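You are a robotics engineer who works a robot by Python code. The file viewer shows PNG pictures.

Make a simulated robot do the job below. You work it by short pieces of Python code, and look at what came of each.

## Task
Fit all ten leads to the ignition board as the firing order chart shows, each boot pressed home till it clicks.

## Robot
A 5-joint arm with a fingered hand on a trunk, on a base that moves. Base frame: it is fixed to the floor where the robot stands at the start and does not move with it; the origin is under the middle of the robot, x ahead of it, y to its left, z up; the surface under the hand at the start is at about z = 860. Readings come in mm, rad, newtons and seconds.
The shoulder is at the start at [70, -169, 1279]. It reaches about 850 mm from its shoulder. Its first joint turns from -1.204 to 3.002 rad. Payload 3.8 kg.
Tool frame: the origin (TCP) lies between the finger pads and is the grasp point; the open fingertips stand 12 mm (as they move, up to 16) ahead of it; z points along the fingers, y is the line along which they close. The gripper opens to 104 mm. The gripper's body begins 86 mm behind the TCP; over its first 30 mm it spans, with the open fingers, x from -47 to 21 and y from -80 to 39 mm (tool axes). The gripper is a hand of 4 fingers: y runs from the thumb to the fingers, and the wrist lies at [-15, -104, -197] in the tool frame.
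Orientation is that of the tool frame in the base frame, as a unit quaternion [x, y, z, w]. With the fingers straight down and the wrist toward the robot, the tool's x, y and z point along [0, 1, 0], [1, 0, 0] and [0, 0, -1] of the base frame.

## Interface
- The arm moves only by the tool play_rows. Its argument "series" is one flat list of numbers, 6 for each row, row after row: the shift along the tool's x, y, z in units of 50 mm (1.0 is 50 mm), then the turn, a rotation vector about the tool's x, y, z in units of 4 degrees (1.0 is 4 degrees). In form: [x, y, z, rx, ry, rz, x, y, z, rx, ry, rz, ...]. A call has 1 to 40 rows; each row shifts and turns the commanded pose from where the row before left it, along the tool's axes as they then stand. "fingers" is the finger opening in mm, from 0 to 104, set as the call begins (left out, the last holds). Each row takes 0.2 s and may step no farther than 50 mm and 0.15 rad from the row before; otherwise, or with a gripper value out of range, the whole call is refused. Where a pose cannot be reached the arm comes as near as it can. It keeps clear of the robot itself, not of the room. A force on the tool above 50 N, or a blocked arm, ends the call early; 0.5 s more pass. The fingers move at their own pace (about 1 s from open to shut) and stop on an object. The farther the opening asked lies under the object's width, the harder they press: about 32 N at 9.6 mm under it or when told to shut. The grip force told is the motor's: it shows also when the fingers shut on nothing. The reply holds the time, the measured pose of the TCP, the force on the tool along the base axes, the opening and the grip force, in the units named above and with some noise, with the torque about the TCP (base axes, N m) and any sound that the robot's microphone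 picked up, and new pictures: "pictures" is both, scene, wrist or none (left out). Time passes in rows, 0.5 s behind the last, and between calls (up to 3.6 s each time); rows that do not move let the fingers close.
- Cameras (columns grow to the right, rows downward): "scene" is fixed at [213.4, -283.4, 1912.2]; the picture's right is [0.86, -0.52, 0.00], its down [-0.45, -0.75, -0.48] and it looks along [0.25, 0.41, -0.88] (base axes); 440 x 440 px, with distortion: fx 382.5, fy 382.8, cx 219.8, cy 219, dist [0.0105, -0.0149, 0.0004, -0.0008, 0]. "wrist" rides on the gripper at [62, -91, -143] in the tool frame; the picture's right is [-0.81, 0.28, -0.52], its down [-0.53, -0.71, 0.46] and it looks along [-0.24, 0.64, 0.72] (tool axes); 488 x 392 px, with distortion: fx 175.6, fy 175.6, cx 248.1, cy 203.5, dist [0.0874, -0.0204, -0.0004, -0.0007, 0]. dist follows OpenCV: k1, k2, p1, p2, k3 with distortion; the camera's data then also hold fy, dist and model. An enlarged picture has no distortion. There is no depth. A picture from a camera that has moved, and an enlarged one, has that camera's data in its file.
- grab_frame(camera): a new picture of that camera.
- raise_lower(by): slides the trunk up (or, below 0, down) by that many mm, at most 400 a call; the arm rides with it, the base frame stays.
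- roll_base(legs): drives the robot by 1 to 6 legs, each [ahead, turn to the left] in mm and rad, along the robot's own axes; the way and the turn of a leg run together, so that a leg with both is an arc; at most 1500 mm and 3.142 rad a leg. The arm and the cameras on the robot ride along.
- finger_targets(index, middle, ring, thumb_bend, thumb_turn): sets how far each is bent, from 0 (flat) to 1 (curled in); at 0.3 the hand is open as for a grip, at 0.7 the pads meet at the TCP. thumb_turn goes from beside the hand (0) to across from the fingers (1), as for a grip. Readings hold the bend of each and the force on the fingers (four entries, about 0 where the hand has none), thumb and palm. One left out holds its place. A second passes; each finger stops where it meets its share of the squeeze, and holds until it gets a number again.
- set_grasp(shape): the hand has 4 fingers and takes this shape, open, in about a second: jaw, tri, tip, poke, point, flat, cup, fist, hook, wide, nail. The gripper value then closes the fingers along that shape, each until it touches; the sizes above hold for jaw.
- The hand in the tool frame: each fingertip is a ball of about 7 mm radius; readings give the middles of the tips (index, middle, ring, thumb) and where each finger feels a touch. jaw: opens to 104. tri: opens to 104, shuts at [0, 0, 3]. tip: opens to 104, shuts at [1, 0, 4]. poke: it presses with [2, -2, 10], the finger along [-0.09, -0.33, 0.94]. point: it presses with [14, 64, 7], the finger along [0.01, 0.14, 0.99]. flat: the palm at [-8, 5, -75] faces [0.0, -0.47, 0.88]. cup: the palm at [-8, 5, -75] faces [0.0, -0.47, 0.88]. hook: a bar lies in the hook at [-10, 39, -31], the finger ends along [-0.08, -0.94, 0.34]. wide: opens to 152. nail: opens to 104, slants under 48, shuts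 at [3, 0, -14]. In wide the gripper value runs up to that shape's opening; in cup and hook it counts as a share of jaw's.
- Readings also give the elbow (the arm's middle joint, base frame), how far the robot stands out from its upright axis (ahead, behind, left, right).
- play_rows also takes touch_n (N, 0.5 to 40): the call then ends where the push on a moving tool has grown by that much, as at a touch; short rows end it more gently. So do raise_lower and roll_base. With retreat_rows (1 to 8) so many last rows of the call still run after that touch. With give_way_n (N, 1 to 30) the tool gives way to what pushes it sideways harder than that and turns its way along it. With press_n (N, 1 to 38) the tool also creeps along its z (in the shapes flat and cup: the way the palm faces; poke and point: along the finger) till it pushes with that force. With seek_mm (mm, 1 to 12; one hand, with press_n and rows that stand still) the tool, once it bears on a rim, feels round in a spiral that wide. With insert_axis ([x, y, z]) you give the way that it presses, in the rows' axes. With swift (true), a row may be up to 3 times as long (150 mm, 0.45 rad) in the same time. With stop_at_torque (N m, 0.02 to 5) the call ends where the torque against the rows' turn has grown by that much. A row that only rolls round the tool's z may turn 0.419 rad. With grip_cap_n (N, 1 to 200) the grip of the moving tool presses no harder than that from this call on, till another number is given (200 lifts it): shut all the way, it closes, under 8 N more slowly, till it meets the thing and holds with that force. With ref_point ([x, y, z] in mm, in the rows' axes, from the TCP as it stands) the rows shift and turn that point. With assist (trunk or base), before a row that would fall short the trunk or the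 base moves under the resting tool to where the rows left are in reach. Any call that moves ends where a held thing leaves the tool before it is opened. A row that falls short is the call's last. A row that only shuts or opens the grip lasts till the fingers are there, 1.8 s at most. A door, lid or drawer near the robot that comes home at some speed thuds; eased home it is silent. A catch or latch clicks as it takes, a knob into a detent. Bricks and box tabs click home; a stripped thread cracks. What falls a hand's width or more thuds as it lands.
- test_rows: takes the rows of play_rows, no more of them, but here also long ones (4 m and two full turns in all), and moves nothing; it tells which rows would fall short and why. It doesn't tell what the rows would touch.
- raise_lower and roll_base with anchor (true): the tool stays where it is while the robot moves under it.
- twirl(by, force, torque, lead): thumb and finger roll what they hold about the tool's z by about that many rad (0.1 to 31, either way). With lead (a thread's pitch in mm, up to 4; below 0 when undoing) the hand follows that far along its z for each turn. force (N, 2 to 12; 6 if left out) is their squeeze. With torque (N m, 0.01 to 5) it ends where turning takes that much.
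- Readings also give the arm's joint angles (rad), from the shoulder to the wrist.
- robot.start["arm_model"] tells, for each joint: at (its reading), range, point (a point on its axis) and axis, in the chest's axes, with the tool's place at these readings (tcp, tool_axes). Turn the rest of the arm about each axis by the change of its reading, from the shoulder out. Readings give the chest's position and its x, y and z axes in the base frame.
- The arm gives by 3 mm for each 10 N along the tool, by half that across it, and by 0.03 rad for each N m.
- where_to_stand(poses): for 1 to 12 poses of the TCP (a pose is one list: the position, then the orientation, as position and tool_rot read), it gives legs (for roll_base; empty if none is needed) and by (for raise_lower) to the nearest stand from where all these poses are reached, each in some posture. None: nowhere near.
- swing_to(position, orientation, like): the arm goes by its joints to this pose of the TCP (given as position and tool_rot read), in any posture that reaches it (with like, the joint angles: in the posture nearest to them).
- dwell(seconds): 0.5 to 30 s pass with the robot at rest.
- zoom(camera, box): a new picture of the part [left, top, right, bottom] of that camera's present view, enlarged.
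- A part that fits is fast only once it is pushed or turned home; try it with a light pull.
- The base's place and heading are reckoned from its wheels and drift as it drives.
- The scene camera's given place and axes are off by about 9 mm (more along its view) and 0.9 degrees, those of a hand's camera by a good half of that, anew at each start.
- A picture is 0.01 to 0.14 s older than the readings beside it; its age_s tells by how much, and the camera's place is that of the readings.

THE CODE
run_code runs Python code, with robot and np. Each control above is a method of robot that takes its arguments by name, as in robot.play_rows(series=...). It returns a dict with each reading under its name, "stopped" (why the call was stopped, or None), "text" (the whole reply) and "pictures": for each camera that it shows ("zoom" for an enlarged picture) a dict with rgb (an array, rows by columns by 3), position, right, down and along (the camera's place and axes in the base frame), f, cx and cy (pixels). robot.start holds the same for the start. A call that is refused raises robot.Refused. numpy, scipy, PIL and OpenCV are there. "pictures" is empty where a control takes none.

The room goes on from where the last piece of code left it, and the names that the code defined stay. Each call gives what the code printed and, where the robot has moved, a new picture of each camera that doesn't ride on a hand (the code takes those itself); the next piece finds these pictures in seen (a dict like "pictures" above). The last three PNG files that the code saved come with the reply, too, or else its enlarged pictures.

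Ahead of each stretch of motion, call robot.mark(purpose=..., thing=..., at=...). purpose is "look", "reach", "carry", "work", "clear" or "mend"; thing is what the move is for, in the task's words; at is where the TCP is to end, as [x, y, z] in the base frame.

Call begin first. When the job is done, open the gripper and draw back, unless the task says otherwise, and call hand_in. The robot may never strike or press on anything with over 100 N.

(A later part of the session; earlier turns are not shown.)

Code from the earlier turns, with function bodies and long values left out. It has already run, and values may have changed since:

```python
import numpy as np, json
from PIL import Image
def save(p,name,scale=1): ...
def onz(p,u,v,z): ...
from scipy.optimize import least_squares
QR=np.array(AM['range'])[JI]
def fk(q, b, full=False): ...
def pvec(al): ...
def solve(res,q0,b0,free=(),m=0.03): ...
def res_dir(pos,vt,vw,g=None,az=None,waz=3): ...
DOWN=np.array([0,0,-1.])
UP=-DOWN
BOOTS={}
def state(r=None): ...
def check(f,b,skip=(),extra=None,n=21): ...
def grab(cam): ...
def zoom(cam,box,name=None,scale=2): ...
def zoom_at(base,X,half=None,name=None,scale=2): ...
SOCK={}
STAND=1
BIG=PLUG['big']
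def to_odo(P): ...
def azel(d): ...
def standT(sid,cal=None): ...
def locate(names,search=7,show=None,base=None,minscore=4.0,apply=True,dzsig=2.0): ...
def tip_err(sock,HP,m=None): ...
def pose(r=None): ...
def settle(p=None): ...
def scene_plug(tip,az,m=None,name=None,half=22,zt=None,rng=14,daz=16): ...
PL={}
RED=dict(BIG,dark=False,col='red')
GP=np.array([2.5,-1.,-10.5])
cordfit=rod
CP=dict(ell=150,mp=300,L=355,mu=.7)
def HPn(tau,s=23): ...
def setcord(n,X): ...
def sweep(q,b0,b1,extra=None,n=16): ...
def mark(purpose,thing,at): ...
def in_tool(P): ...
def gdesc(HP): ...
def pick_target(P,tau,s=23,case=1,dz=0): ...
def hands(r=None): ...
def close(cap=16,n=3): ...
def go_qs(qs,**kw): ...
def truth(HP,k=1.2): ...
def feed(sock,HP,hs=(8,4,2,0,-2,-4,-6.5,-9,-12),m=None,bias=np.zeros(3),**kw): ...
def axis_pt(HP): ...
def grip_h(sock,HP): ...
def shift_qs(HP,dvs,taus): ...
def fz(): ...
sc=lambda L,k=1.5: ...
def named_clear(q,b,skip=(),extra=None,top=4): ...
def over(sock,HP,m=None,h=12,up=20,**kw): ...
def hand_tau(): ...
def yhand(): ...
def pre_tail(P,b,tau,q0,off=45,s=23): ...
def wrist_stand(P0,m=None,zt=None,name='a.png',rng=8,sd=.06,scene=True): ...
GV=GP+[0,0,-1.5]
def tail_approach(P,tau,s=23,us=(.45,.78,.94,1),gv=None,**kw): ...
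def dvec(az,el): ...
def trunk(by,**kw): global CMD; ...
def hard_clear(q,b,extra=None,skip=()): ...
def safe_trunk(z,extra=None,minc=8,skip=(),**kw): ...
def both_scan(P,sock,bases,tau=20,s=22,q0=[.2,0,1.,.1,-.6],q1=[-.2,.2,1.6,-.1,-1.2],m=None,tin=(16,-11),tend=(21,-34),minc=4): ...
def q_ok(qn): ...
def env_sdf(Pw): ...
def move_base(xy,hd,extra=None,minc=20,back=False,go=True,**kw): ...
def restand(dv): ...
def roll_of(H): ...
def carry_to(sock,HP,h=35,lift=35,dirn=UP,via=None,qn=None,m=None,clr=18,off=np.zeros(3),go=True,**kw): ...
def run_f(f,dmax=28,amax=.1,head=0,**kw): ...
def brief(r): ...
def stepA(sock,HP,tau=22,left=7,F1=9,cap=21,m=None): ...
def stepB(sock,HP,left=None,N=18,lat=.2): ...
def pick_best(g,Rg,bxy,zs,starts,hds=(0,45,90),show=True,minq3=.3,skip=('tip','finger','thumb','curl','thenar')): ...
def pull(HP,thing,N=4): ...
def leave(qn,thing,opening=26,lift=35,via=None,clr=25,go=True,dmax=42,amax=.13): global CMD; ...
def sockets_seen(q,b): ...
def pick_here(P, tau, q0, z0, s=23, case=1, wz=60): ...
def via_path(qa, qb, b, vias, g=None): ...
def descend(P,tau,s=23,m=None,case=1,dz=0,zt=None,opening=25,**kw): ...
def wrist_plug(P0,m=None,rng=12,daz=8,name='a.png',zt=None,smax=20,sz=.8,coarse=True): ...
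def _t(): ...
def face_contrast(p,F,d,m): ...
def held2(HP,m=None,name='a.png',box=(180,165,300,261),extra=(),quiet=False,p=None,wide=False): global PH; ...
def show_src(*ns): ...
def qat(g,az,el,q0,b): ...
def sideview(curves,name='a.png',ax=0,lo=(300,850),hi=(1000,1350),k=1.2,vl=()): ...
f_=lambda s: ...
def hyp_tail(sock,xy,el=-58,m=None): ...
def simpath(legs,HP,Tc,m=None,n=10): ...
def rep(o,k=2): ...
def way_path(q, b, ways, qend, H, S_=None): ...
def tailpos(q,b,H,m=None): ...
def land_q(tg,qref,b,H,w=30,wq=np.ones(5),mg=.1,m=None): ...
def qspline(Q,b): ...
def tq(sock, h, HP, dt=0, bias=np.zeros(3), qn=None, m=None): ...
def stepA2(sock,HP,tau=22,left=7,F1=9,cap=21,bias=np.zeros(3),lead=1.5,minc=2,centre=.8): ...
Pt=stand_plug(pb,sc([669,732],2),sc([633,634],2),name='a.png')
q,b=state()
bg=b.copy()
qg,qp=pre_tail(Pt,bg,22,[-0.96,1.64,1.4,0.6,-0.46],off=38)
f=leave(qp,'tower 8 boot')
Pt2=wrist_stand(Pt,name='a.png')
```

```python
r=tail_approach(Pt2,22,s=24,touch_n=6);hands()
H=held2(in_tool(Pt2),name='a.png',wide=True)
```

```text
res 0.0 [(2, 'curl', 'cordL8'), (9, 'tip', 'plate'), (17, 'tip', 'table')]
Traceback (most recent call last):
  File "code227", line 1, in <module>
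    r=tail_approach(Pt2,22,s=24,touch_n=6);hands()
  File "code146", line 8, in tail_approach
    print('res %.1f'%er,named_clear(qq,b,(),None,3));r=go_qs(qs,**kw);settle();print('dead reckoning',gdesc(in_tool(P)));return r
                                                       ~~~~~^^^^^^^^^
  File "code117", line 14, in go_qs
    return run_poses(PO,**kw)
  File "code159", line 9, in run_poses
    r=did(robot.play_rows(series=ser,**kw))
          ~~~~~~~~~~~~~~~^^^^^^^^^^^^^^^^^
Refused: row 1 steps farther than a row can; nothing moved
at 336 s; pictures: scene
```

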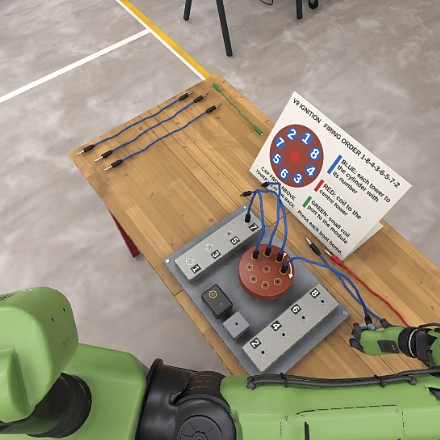

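```python
def tail_path(P,tau,s=23,gv=None,n=6,wend=None):
    gv=GV if gv is None else gv;F,d,u=P;q,b=state();t,R=pose();tm,Rm=fk(q,b);dR=R@Rm.T;off=t-tm;dd=standT(STAND)[0].T@d;g=to_odo(F-d*s);v=pvec(90-tau)
    qe,_,er=solve(lambda t_,R_:np.r_[t_+off+dR@R_@gv-g,200*(dR@R_@v-dd)],q,b,m=.04)
    def loc(x): t_,R_=fk(x,b);R_=dR@R_;return R_.T@(g-t_-off),R_.T@dd
    l0,v0=loc(q);qs=[];U=np.array([.25,.5,.72,.88,.97,1]) if n==6 else np.arange(1,n+1)/n
    for u_ in U:
        k=min(1,u_*1.6);lt=np.r_[l0[:2]+(gv-l0)[:2]*k,l0[2]+(gv-l0)[2]*u_];ql=q+(qe-q)*u_
        x=least_squares(lambda x:np.r_[loc(x)[0]-lt,30*(x-ql)],np.clip(ql,QR[:,0]+.031,QR[:,1]-.031),bounds=(QR[:,0]+.03,QR[:,1]-.03)).x;qs.append(x)
        l,vv=loc(x);print(x,(l-gv).round(1),'tau %.0f dy %.2f'%(np.degrees(np.arctan2(vv[2],vv[0])),vv[1]),named_clear(x,b,(),None,2))
    print('res %.1f'%er,np.round(azel(R[:,2])),np.round(azel(fk(qe,b)[1][:,2])));return qs
qs=tail_path(Pt2,22,24)
```

```text
[-1.05  1.72  1.31  0.84 -0.48] [-0.9 -8.1 29.1] tau 20 dy -0.02 [(17, 'tip', 'cordL8'), (39, 'tip', 'plate')]
[-1.    1.67  1.37  0.7  -0.47] [-0.4 -2.8 19.1] tau 20 dy -0.02 [(12, 'tip', 'cordL8'), (28, 'tip', 'plate')]
[-0.97  1.63  1.42  0.57 -0.46] [-0.1 -0.2 10.4] tau 20 dy -0.02 [(10, 'tip', 'cordL8'), (20, 'tip', 'plate')]
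[-0.94  1.6   1.47  0.46 -0.46] [-0.1 -0.1  4.3] tau 21 dy -0.01 [(6, 'curl', 'cordL8'), (13, 'tip', 'plate')]
[-0.93  1.58  1.5   0.39 -0.45] [-0.  -0.1  1. ] tau 22 dy -0.00 [(3, 'curl', 'cordL8'), (10, 'tip', 'plate')]
[-0.93  1.58  1.51  0.37 -0.45] [0. 0. 0.] tau 22 dy 0.00 [(2, 'curl', 'cordL8'), (9, 'tip', 'plate')]
res 0.0 [ 57. -47.] [ 27. -35.]
at 336 s; pictures: none, as the robot has not moved
```

```python
qs=tail_path(Pt2,17,24)
r=go_qs(qs,touch_n=6);hands();settle();print('dead reckoning',gdesc(in_tool(Pt2)))
H=held2(in_tool(Pt2),name='a.png',wide=True)
```

```text
[-1.04  1.7   1.31  0.83 -0.51] [-0.9 -8.  29.2] tau 18 dy -0.01 [(18, 'tip', 'cordL8'), (38, 'tip', 'table')]
[-0.98  1.63  1.37  0.69 -0.53] [-0.3 -2.7 19.4] tau 17 dy -0.01 [(13, 'tip', 'cordL8'), (28, 'tip', 'plate')]
[-0.93  1.57  1.42  0.57 -0.55] [-0.1 -0.1 10.7] tau 17 dy -0.00 [(11, 'tip', 'cordL8'), (19, 'tip', 'plate')]
[-0.9   1.52  1.46  0.47 -0.56] [-0.  -0.1  4.5] tau 17 dy -0.00 [(8, 'curl', 'cordL8'), (13, 'tip', 'plate')]
[-0.88  1.49  1.49  0.41 -0.57] [-0.  -0.   1.1] tau 17 dy 0.00 [(5, 'curl', 'cordL8'), (9, 'tip', 'plate')]
[-0.87  1.48  1.49  0.39 -0.57] [0. 0. 0.] tau 17 dy -0.00 [(4, 'curl', 'cordL8'), (8, 'tip', 'plate')]
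res 0.0 [ 57. -47.] [ 29. -30.]
t339 pos[ 669.  -269.7  897.5] q[-0.87  1.48  1.5   0.39 -0.57] b(15.0 -200.4 47.27 z1320.5) F[0.1, -0.4, 0.1] gap26.4 ff0.1  
   rows 6 err [-2.5  0.6 -2.3] [-0.1 -0.   0. ]
  tips [1.6, 20.3, -13.3] [2.2, -20.7, -14.9] ff [0.0, 0.0, 0.1, 0.0, 0.1, 0.0] touch None M [-0.01, -0.03, -0.02]
dead reckoning s 22.0 axis-GP [ 0.3 -1.5 -1. ] mid -0.2 tau 17.0 dy -0.001
s 21.3 axis-GP [-0.2 -0.3  1.1] mid -0.2 tau 9.8 dy -0.065 roll -9 tilt 42.3 fit 61/67 tip 6 0.06 fc 1.0 tip [52.72 -4.63 -0.65]
at 339 s; pictures: scene, a.png
```

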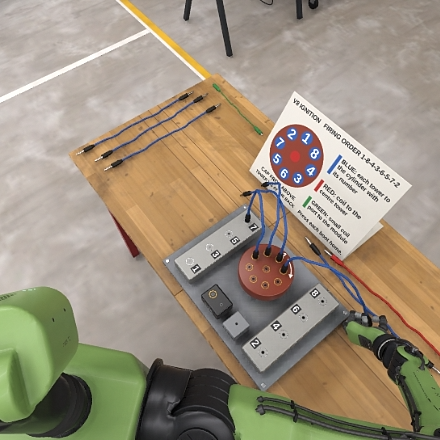

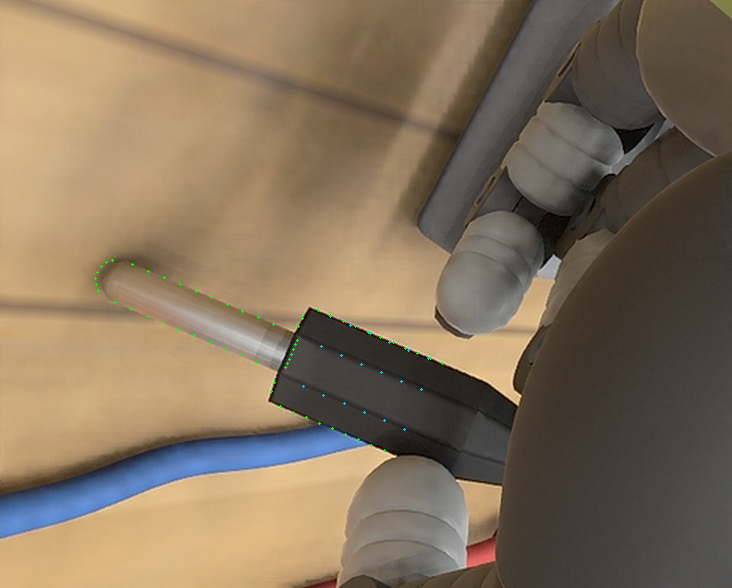

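```python
Pt3=wrist_stand(Pt2,name='a.png',rng=2.5,sd=.04);print(gdesc(in_tool(Pt3)))
S1=grab('scene');zoom_at(S1,Pt3[0],20,'b.png',2);
```

```text
face [ 677.32 -272.37  885.34] az -75.8 el -53.0 fit 52/65 tip 7 0.08 moved [-0.31 -0.47  0.81]
s 21.6 axis-GP [ 0.2 -1.8 -0.9] mid -0.2 tau 14.7 dy -0.010
at 339 s; pictures: a.png, b.png
```

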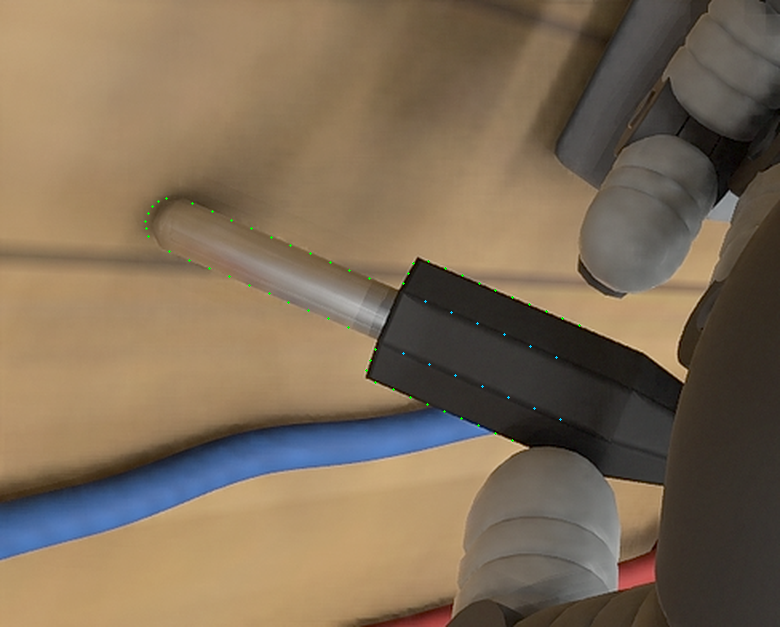

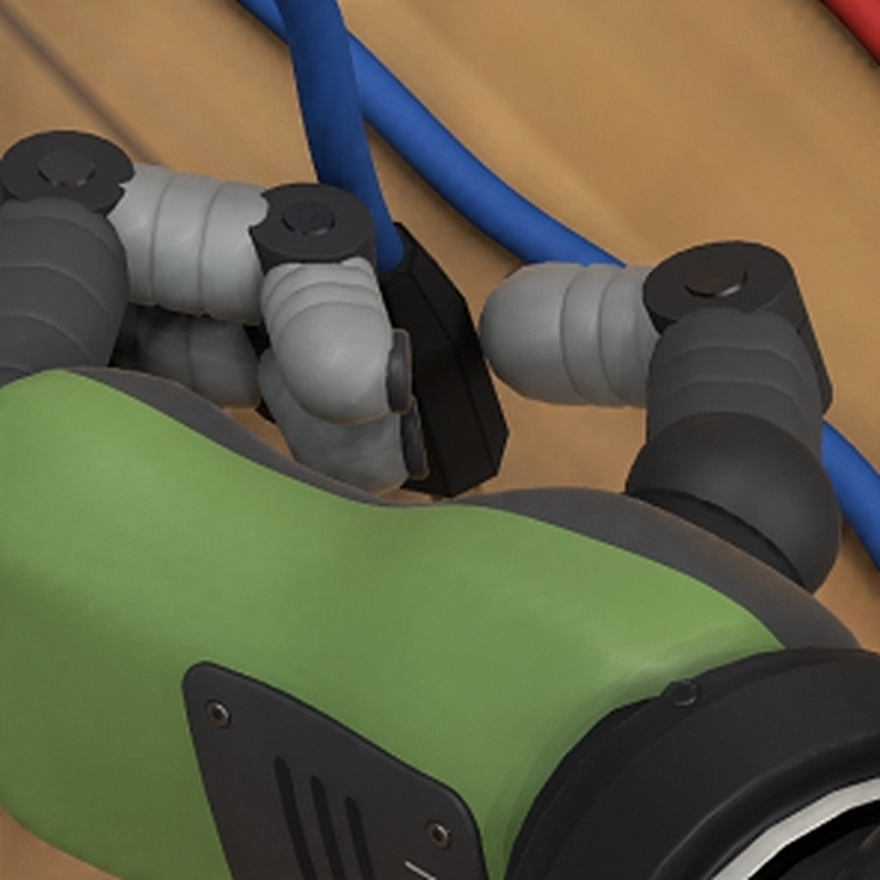

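```python
mark('reach','free boot of lead 8',pose()[0]);r=close(16,5);settle()
HP=held2(in_tool(Pt3),name='a.png',wide=True);setcord('L8',None)
sock=SOCK['c8']
f=carry_to(sock,HP,h=30,lift=45,qn=[-0.68,1.25,1.57,0.76,-0.46],go=False)
```

```text
t341 pos[ 669.  -270.   897.3] q[-0.87  1.48  1.5   0.39 -0.57] b(15.0 -200.5 47.27 z1320.4) F[-0.2, -0.6, 0.6] gap9.7 ff16.5  ['mean force: [0.07, -0.01, 0.13]']
  tips [3.0, 10.8, -13.5] [2.7, -13.9, -16.3] ff [14.8, 0.0, 0.0, 0.1, 14.8, 0.0] touch [[2.7, 7.2, -14.7], [2.9, -9.1, -16.1]] M [0.01, 0.0, 0.0]
s 21.5 axis-GP [ 0.9  0.9 -2.8] mid -1.5 tau 17.0 dy -0.077 roll -11 tilt 39.3 fit 59/60 tip 7 0.08 fc 1.0 tip [52.59 -4.07  1.68]
0.00 [ 658. -278.  904.] [ 0.21 -0.6  -0.77] [-0.87  1.48  1.5   0.39 -0.57] (1.3, 'plug', 'table')
0.20 [ 658. -278.  927.] [ 0.35 -0.52 -0.78] [-0.92  1.58  1.37  0.69 -0.67] (24.4, 'plug', 'table')
0.40 [ 656. -273.  949.] [ 0.37 -0.43 -0.82] [-0.91  1.61  1.3   0.88 -0.7 ] (44.1, 'plug', 'table')
0.60 [ 636. -248.  968.] [ 0.29 -0.31 -0.9 ] [-0.83  1.56  1.33  0.98 -0.63] (33.4, 'tip', 'bankR')
0.80 [ 610. -215.  987.] [ 0.16 -0.16 -0.97] [-0.73  1.47  1.4   1.04 -0.53] (17.1, 'plug', 'bankR')
1.00 [ 584. -181. 1005.] [ 0.  0. -1.] [-0.63  1.35  1.47  1.07 -0.4 ] (30.4, 'plug', 'bankR')
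(((1.3, 'plug', 'table'), np.float64(0.0)), np.float64(0.23))
at 341 s; pictures: scene, a.png
```

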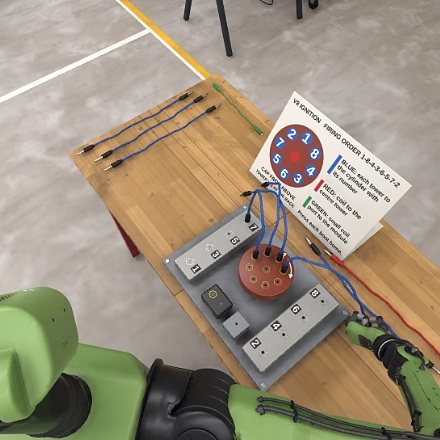

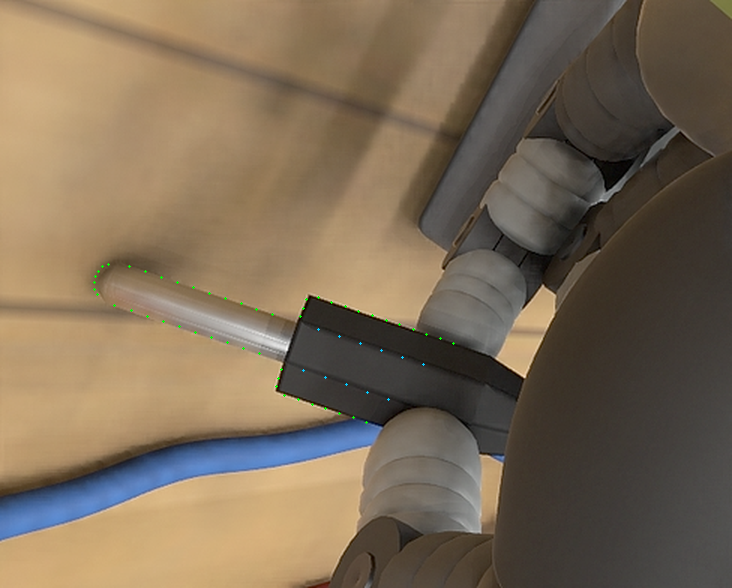

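```python
mark('carry','lead 8 to cylinder 8',fk(f(1),state()[1])[0]);run_f(f,dmax=24,amax=.09);hands();settle()
nm=sockets_seen(*state());print(nm)
locate([n for n in nm if n in('c8','c6','c4','t4','t3','tc')],show='b.png')
HP=held2(HP,name='a.png',wide=True,box=(165,155,285,251))
```

```text
t344 pos[ 590.6 -168.  1003.8] q[-0.63  1.35  1.48  1.06 -0.4 ] b(15.0 -200.6 47.27 z1321.2) F[-0.7, -0.2, -0.8] gap9.7 ff16.2  
   rows 13 err [-2.5  0.4 -1.7] [-0.1  0.2 -0.1]
  tips [3.0, 10.8, -13.5] [2.7, -13.9, -16.3] ff [14.5, 0.0, 0.0, 0.1, 14.8, 0.0] touch [[3.6, 6.8, -14.0], [2.6, -9.0, -16.4]] M [0.0, -0.01, 0.01]
['c8']
locate: shift [0.46 0.43 0.04] turn -0.00 {'c8': 0.0}
s 21.2 axis-GP [ 1.3  0.2 -3.5] mid -1.5 tau 20.1 dy -0.045 roll -13 tilt 3.5 fit 57/66 tip 7 0.09 fc 0.7 tip [51.89 -3.07  3.54]
at 344 s; pictures: scene, b.png, a.png
```

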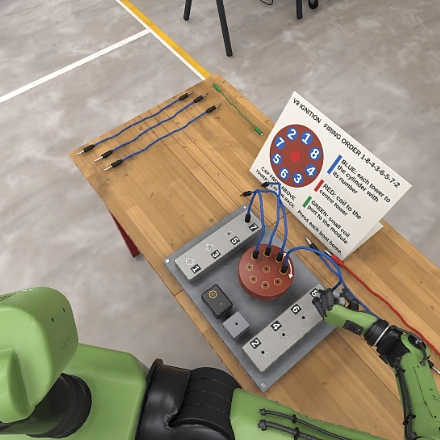

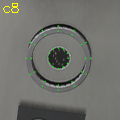

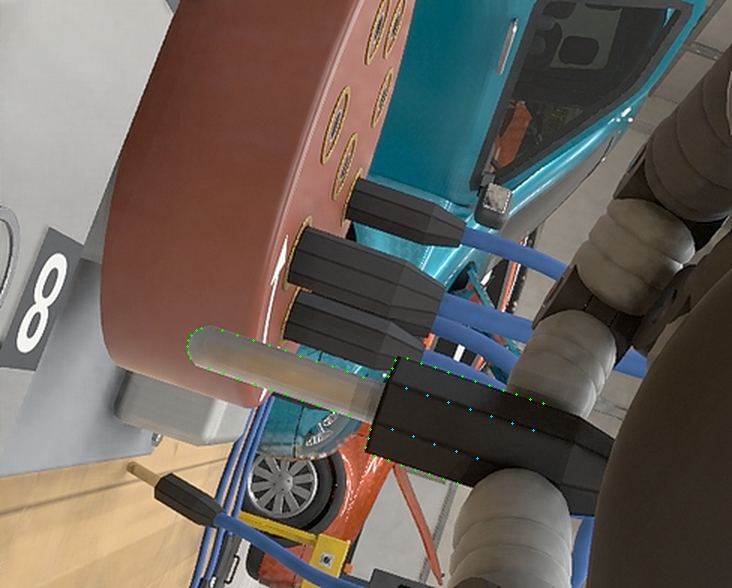

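```python
HP=over(sock,HP,h=9,up=10)
locate(['c8','c6'],dzsig=.7);print(tip_err(sock,truth(HP)))
```

```text
(((9.1, 'plug', 'bankR'), np.float64(1.0)), np.float64(0.49))
t345 pos[ 591.7 -168.   982.1] q[-0.66  1.33  1.52  0.93 -0.4 ] b(15.0 -200.7 47.27 z1321.2) F[1.0, -0.1, -0.9] gap9.7 ff16.0  
   rows 3 err [-3.8  0.6 -1.2] [-0.2  0.3 -0.1]
  tips [3.0, 10.8, -13.5] [2.7, -13.9, -16.3] ff [14.5, 0.1, 0.0, 0.1, 14.6, 0.0] touch [[2.9, 7.1, -14.3], [3.2, -9.6, -15.5]] M [-0.01, 0.02, -0.01]
s 22.3 axis-GP [ 0.8  1.2 -2.2] mid -1.5 tau 17.3 dy -0.078 roll -16 tilt 3.4 fit 57/63 tip 5 0.11 fc 0.8 tip [53.05 -3.93  2.78]
tip-socket [ 1.06 -1.2   9.14]
px per mm [[6.2, -3.9], [-4.8, -6.5], [1.8, -2.3]]
locate: shift [-0.96 -1.24 -0.29] turn -0.06 {'c8': 0.03, 'c6': 0.02}
[ 0.11 -2.48  8.85]
at 345 s; pictures: scene, a.png, b.png
```

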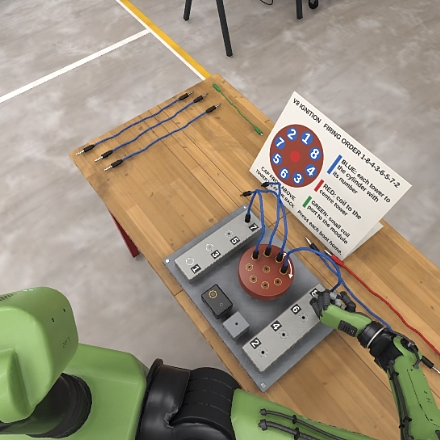

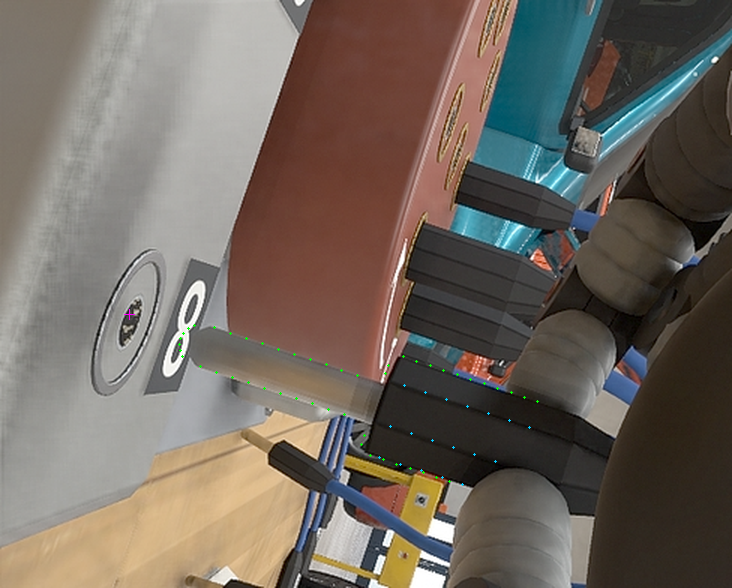

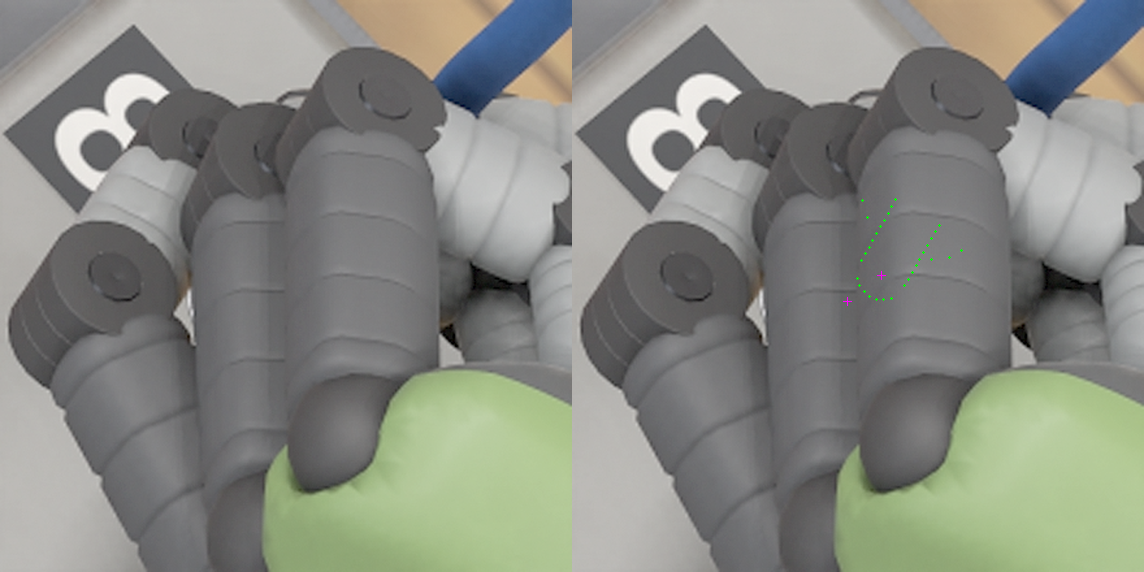

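```python
tp=np.array([52.3,-3.65,2.75]);d_=np.array([np.cos(np.radians(18.2)),-.066,np.sin(np.radians(18.2))]);d_/=np.linalg.norm(d_);HP=(tp-30*d_,d_,HP[2]);print(gdesc(HP),tip_err(sock,truth(HP)))
mark('work','lead 8 into cylinder 8',to_odo(sock)+[0,0,22])
r=feed(sock,HP,hs=(6,3,1,-.5,-2,-4,-6.5,-9,-12),touch_n=3)
H2=held2(HP,box=(165,155,285,251),extra=[sock],name='a.png')
```

```text
s 21.5 axis-GP [ 1.   0.7 -2.8] mid -1.5 tau 18.2 dy -0.066 [ 0.01 -2.16  9.58]
clear (26.3, 'thenar', 'bankR')
t348 pos[ 593.3 -168.7  959.4] q[-0.64  1.22  1.53  0.84 -0.44] b(15.0 -200.5 47.27 z1321.2) F[-0.6, -0.2, 0.6] gap9.6 ff16.3 | STOP: stopped in row 9: the force on the tool changed by as much as was aske 
   rows 9 err [-3.5  0.7 -2.7] [-0.5  0.3 -0.2]
  tips [3.0, 10.8, -13.5] [2.7, -13.9, -16.3] ff [14.6, 0.1, 0.0, 0.0, 14.8, 0.0] touch [[3.6, 7.0, -13.5], [2.0, -9.4, -16.3]] M [-0.01, 0.02, -0.03]
tip-socket [ -0.67  -2.33 -11.91]
s 20.7 axis-GP [ 1.2  0.7 -2.6] mid -1.5 tau 24.1 dy -0.010 roll -17 tilt 6.6 fit 53/62 tip 5 0.09 fc 0.9 tip [49.98 -0.82  7.59]
at 347 s; pictures: scene, a.png
```

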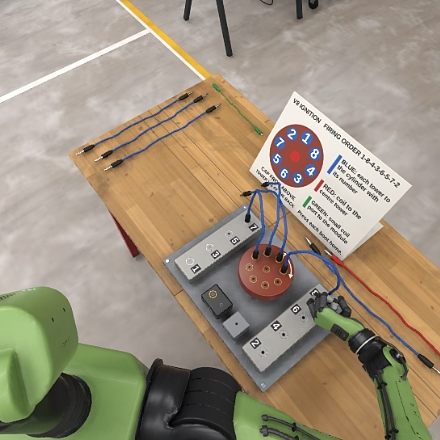

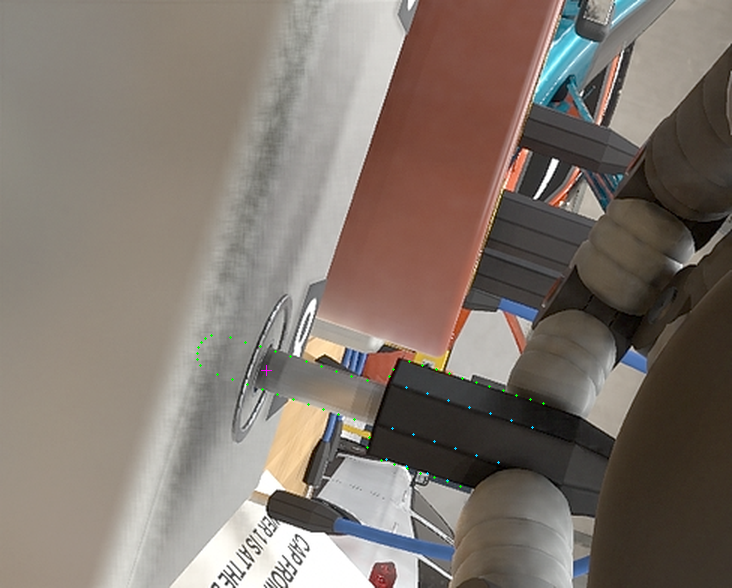

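```python
r=stepA2(sock,HP,tau=22,centre=.9)
H2=held2(HPn(22,21),wide=True,box=(165,155,285,251),name='a.png')
```

```text
gh [-0.66 -2.19 39.6 ] clear [(24, 'thenar', 'bankR'), (23, 'thenar', 'bankR'), (21, 'thenar', 'bankR'), (20, 'thenar', 'bankR'), (18, 'thenar', 'bankR'), (17, 'thenar', 'bankR')]
t349 pos[ 595.2 -167.1  947.3] q[-0.64  1.2   1.57  0.73 -0.39] b(13.8 -200.9 47.27 z1319.0) F[-2.4, -1.6, 12.7] gap10.0 ff21.0  ['mean force: [-2.69, -0.8, 13.56]']
   rows 8 err [-1.4  2.   3.6] [-0.4 -0.1  0.3]
  tips [3.6, 11.1, -13.9] [2.6, -13.1, -16.4] ff [21.0, 0.0, 0.0, 0.0, 19.9, 0.0] touch [[4.5, 6.9, -14.1], [1.4, -7.9, -16.3]] M [-0.04, 0.16, -0.02]
  grip pt [ 1.73  1.64 27.71] s 21.5
  moment at pin [ 0.15 -0.06] shift [-0.7 -1.8]
s 19.5 axis-GP [ 1.4  0.8 -3.3] mid -1.0 tau 23.0 dy -0.049 roll -15 tilt 1.9 fit 42/58 tip 0 0.08 fc 1.0 tip [49.46 -2.65  5.46]
at 349 s; pictures: scene, a.png
```

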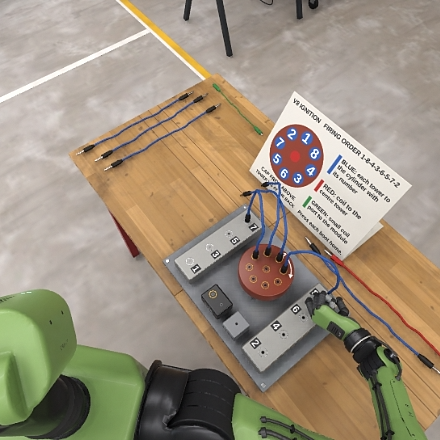

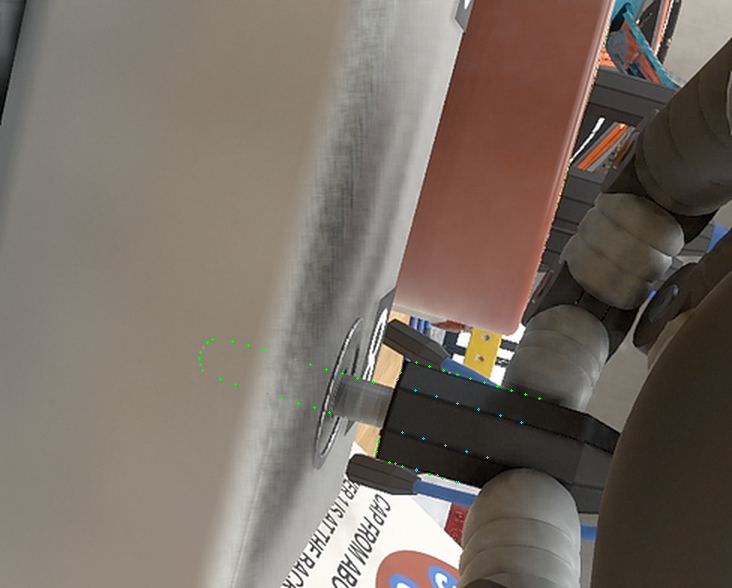

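```python
HP=H2;r=stepB(sock,HP,left=grip_h(sock,HP)[2]-axis_pt(HP)[1]-.5,N=19)
H2=held2(HP,wide=False,box=(165,155,285,251),name='a.png')
```

```text
moment at pin [ 0.15 -0.06] shift [-0.7 -1.8]
clear (13, 'thenar', 'bankR')
t351 pos[ 594.4 -168.2  939.1] q[-0.63  1.17  1.57  0.69 -0.41] b(12.1 -200.6 47.27 z1318.5) F[-1.8, 0.9, 17.0] gap10.0 ff21.0  ['mean force: [-2.02, 0.33, 17.44]', 'heard: snap']
   rows 8 err [-2.7  3.8  5.5] [-0.6 -0.3  0.1]
  tips [3.6, 11.1, -13.9] [2.6, -13.1, -16.4] ff [21.2, 0.0, 0.0, 0.1, 19.4, 0.1] touch [[3.6, 6.5, -13.8], [1.4, -7.5, -16.7]] M [-0.13, 0.23, -0.07]
  grip pt [ 1.5   0.97 18.9 ] s 19.6
  moment at pin [0.06 0.03] shift [ 0.4 -0.6]
s 20.2 axis-GP [ 1.6  0.8 -3.1] mid -1.0 tau 26.5 dy -0.010 roll -15 tilt 5.9 fit 35/58 tip 0 0.06 fc 0.5 tip [48.98 -0.72  8.75]
at 351 s; pictures: scene, a.png
```

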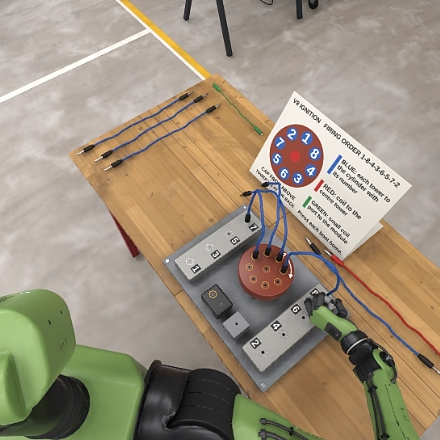

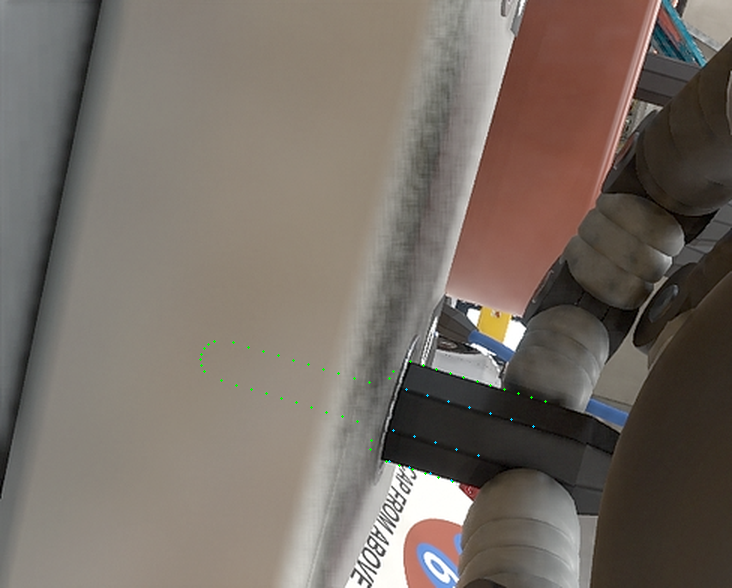

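```python
r=pull(HP,'cylinder 8 boot');BOOTS['c8']=SOCK['c8']
S1=grab('scene');pb=zoom('scene',[270,220,440,390],'b.png',2)
PL['b7R'],i1=scene_plug(onz(S1,437,371,863),-78);PL['b7L'],i2=scene_plug(onz(S1,305.5,237,863),100);PL['redL'],i3=scene_plug(onz(S1,324.5,250,863),108,RED)
Image.fromarray(np.hstack([i1,i2,i3])).save('a.png')
```

```text
t352 pos[ 595.  -168.3  944.5] q[-0.65  1.21  1.57  0.73 -0.41] b(18.4 -200.9 47.27 z1320.4) F[1.2, 0.9, -13.8] gap8.4 ff20.7  ['mean force: [0.68, 1.29, -12.81]']
   rows 6 err [ 2.5 -0.1 -0.9] [ 0.2 -0.   0. ]
moved [-2.16 -1.09  4.8 ]
face [ 751.08 -436.31  867.51] az -75.9 score 0.96 fit 50/80 0.07
face [694.58  -0.74 867.34] az 91.8 score 0.95 fit 62/87 0.07
face [723.94 -62.67 867.31] az 102.4 score 0.98 fit 82/92 0.08
at 352 s; pictures: scene, b.png, a.png
```

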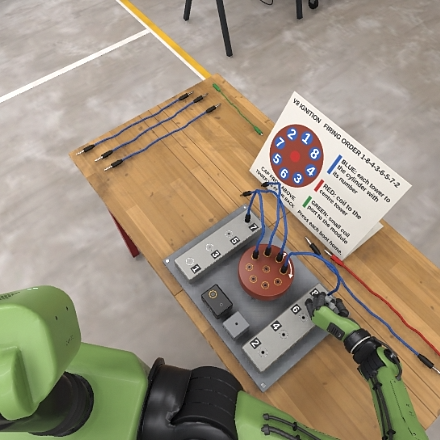

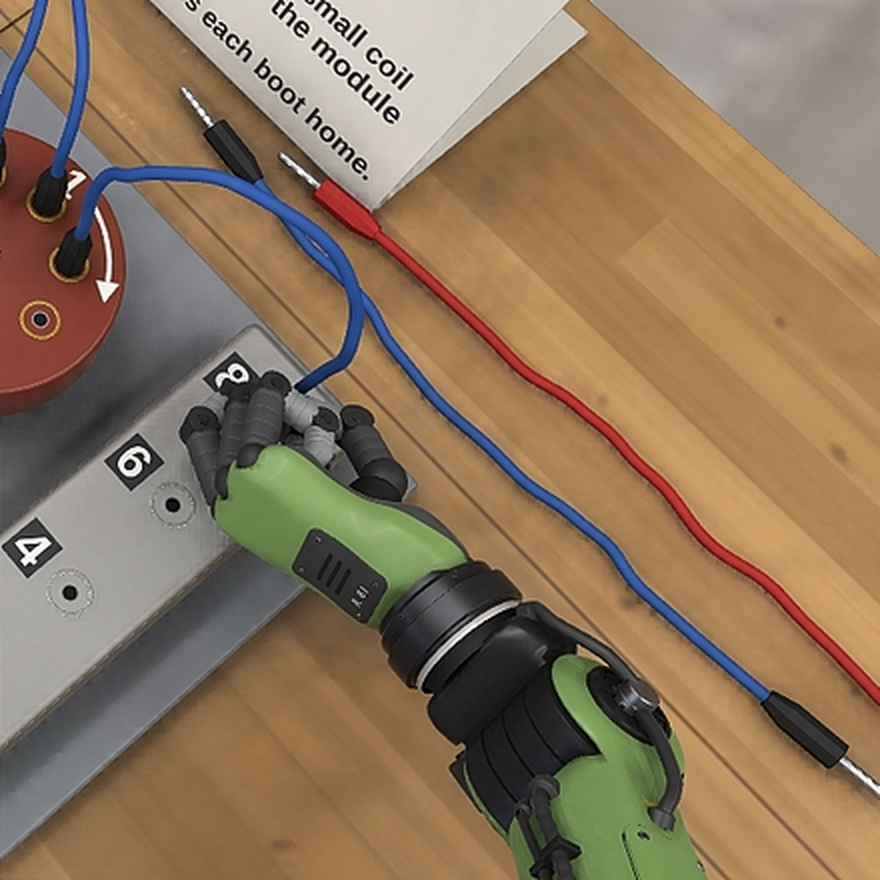

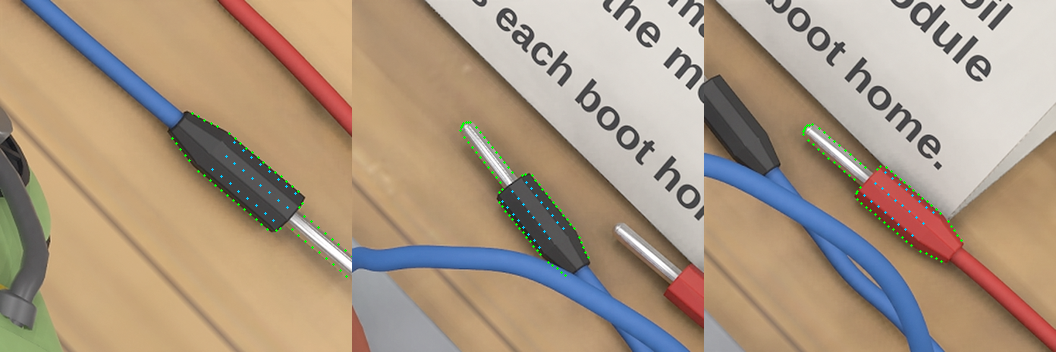

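```python
w=grab('wrist');zoom_at(w,sock+[0,0,8],41,'a.png',1.6);hands()
```

```text
tips [4.4, 9.2, -14.3] [4.5, -14.4, -15.9] ff [17.7, 0.0, 0.0, 0.0, 17.8, 0.0] touch [[5.0, 6.1, -14.0], [4.8, -9.3, -14.4]] M [0.15, -0.17, -0.01]
at 352 s; pictures: a.png
```

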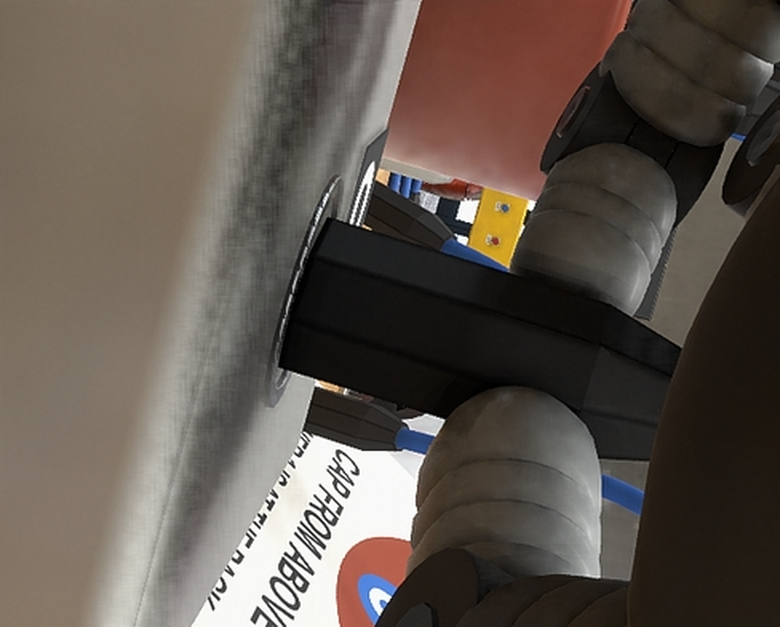

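```python
def pull(HP,thing,N=4):
    t,R=pose();mark('work','light pull on '+thing,t+[0,0,2]);k=.40
    for i in range(3):
        tau=hand_tau();F=fz();D=(F[2]+N)*k*(np.array([0,0,1.])+.36*yhand())+F*[.4,.4,0]
        qs=shift_qs(HP,[D*s for s in((.35,.7,.9,1) if D[2]>5 else(.6,1))],[tau]*4);r=go_qs(qs+[qs[-1]]*2);t1,_=settle()
        if fz()[2]<-1.8: break
        k=float(np.clip(D[2]/max(F[2]-fz()[2],1),.4,.75))
    print('moved',t1-t);return r
pts=np.array([onz(pb,*sc(u,2),863) for u in([530,372],[650,475],[760,570],[878,697])]);print(pts.round())
Lf=PL['redL'][0];d_=pts[-1]-Lf;d_[2]=0;d_/=np.linalg.norm(d_);Fr=Lf+d_*438;print(Fr,azel(d_))
PL['redR']=(Fr,dvec(-74,0),UP.copy())
X8,T8=cordfit(SOCK['t8']+[0,0,40],UP,CP['ell'],CP['mp'],L=CP['L'],N=16,end=(SOCK['c8']+[0,0,40],DOWN));setcord('L8',X8[:-3]);print(X8[:-3:2].round())
q,b=state()
for tau in (0,15,30):
    print('tau',tau);g,Rg=pick_target(PL['redR'],tau,20,-1)
    pick_best(g,Rg,b[:2],(1200,1260,1320,1380),([-0.3,0.8,1.2,-1.0,0.4],[-.8,1.4,1.2,0,1.2],[0,.3,1.2,-1,0.]),hds=(0,40))
```

```text
[[ 756. -207.  863.]
 [ 772. -283.  863.]
 [ 787. -350.  863.]
 [ 792. -427.  863.]]
[ 804.6  -493.18  867.31] (np.float64(-79.38865328447453), np.float64(0.0))
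[[ 546.  -46.  987.]
 [ 546.  -46. 1031.]
 [ 549.  -55. 1074.]
 [ 560.  -81. 1108.]
 [ 576. -121. 1115.]
 [ 590. -154. 1090.]
 [ 596. -168. 1049.]
 [ 596. -168. 1004.]
 [ 594. -165.  960.]]
tau 0
   z 1200 hd 41 [-1.04  1.79  0.92  0.37  2.17] sv40 [(46, 'palm', 'table'), (233, 'cam', 'plate')]
   z 1260 hd 59 [-0.97  1.35  0.58  0.54  1.99] sv25 [(46, 'palm', 'table'), (233, 'cam', 'plate')]
tau 15
tau 30
   z 1200 hd 10 [ 0.8   0.36  0.98 -1.04 -0.42] sv75 [(37, 'palm', 'table'), (125, 'elbow', 'plate')]
   z 1260 hd 12 [ 0.75  0.38  0.85 -0.86 -0.37] sv67 [(37, 'palm', 'table'), (153, 'elbow', 'bankR')]
   z 1320 hd 16 [ 0.73  0.43  0.64 -0.65 -0.32] sv48 [(37, 'palm', 'table'), (160, 'cam', 'plate')]
   z 1320 hd 78 [-1.09  1.06  0.61 -0.    1.79] sv26 [(37, 'palm', 'table'), (160, 'cam', 'plate')]
at 352 s; pictures: none, as the robot has not moved
```

```python
def lie_opts(P,case,bases,s=20,starts=([-0.3,0.8,1.2,-1.0,0.4],[-.8,1.4,1.2,0,1.5],[.5,.3,1.2,-1,0.],[.3,.8,.8,-1.3,2]),tr=(-15,45),show=True,dz=0):
    g,R0_=pick_target(P,0,s,case,dz);y=R0_[:,1];d=R0_[:,0]*case;out=[]
    for bb in bases:
        b=np.array([bb[0],bb[1],np.radians(bb[2]),bb[3]]);got=[]
        for q0 in starts:
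            q_,_,e=solve(res_dir(g,np.array([0,1.,0]),y,g=GP),q0,b,m=.06);R=fk(q_,b)[1];tau=np.degrees(np.arctan2(R[:,2]@d,-R[2,2]))
            if e<3 and tr[0]<tau<tr[1] and all(np.abs(q_-x).max()>.15 for x in got):
                got.append(q_);out.append((q_,b,tau))
                if show: print('  ',len(out)-1,'hd %.0f z %.0f'%(bb[2],bb[3]),q_,'tau %.0f e %.1f'%(tau,e),named_clear(q_,b,('tip','finger','thumb','curl','thenar'),None,2))
    return out
def lie(x,y,az,m=None): return (np.array([x,y,860+(m or BIG)['h']]),dvec(az,0),UP.copy())
BS=[(b[0],b[1],hd,z) for hd in (47.27,35,25) for z in (1200,1260,1320,1370)]
print('red R');lie_opts(PL['redR'],-1,BS)
print('lay');lie_opts(lie(480,-545,-135),-1,BS)
print('L');lie_opts(lie(790,-240,45),1,BS,23,tr=(10,28));
```

```text
red R
   0 hd 47 z 1200 [-0.96  1.59  0.72  0.62  2.14] tau -8 e 0.0 [(41, 'palm', 'table'), (237, 'upper', 'bankR')]
   1 hd 47 z 1370 [ 0.01  0.9   0.75 -0.53  0.42] tau 41 e 0.0 [(30, 'palm', 'table'), (135, 'cam', 'plate')]
   2 hd 35 z 1260 [ 0.19  0.87  1.18 -0.93  0.12] tau 45 e 0.0 [(28, 'palm', 'table'), (127, 'cam', 'plate')]
   3 hd 35 z 1320 [ 0.25  0.79  0.96 -0.74  0.1 ] tau 40 e 0.0 [(31, 'palm', 'table'), (137, 'cam', 'plate')]
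   4 hd 35 z 1370 [ 0.36  0.72  0.67 -0.53  0.05] tau 36 e 0.0 [(33, 'palm', 'table'), (145, 'cam', 'plate')]
   5 hd 25 z 1200 [ 0.47  0.69  1.25 -1.08 -0.18] tau 42 e 0.0 [(30, 'palm', 'table'), (134, 'cam', 'plate')]
   6 hd 25 z 1260 [ 0.47  0.65  1.08 -0.92 -0.15] tau 38 e 0.0 [(32, 'palm', 'table'), (140, 'cam', 'plate')]
   7 hd 25 z 1320 [ 0.51  0.6   0.84 -0.71 -0.15] tau 35 e 0.0 [(34, 'palm', 'table'), (148, 'cam', 'plate')]
   8 hd 25 z 1370 [ 0.64  0.55  0.46 -0.46 -0.2 ] tau 32 e 0.0 [(36, 'palm', 'table'), (155, 'cam', 'plate')]
lay
   0 hd 35 z 1370 [-0.34  0.77  1.57 -1.81  1.21] tau 43 e 0.0 [(29, 'palm', 'table'), (110, 'cam', 'plate')]
   1 hd 35 z 1370 [-1.09  1.23  1.84 -0.94  2.54] tau -6 e 1.9 [(41, 'palm', 'table'), (204, 'cam', 'plate')]
   2 hd 25 z 1320 [-0.26  0.78  1.82 -1.85  1.15] tau 32 e 0.0 [(36, 'palm', 'table'), (131, 'cam', 'plate')]
   3 hd 25 z 1370 [-0.32  0.74  1.73 -1.61  1.28] tau 24 e 0.0 [(40, 'palm', 'table'), (148, 'cam', 'plate')]
   4 hd 25 z 1370 [-0.8   1.05  1.83 -0.9   2.16] tau -12 e 0.0 [(38, 'palm', 'table'), (215, 'cam', 'plate')]
L
   0 hd 35 z 1200 [ 0.46  0.61  1.47 -1.57  1.32] tau 13 e 0.0 [(28, 'wrist', 'cordL8'), (35, 'elbow', 'table')]
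   1 hd 35 z 1260 [ 0.34  0.59  1.41 -1.32  1.47] tau 20 e 0.0 [(28, 'wrist', 'cordL8'), (32, 'palm', 'table')]
at 352 s; pictures: none, as the robot has not moved
```

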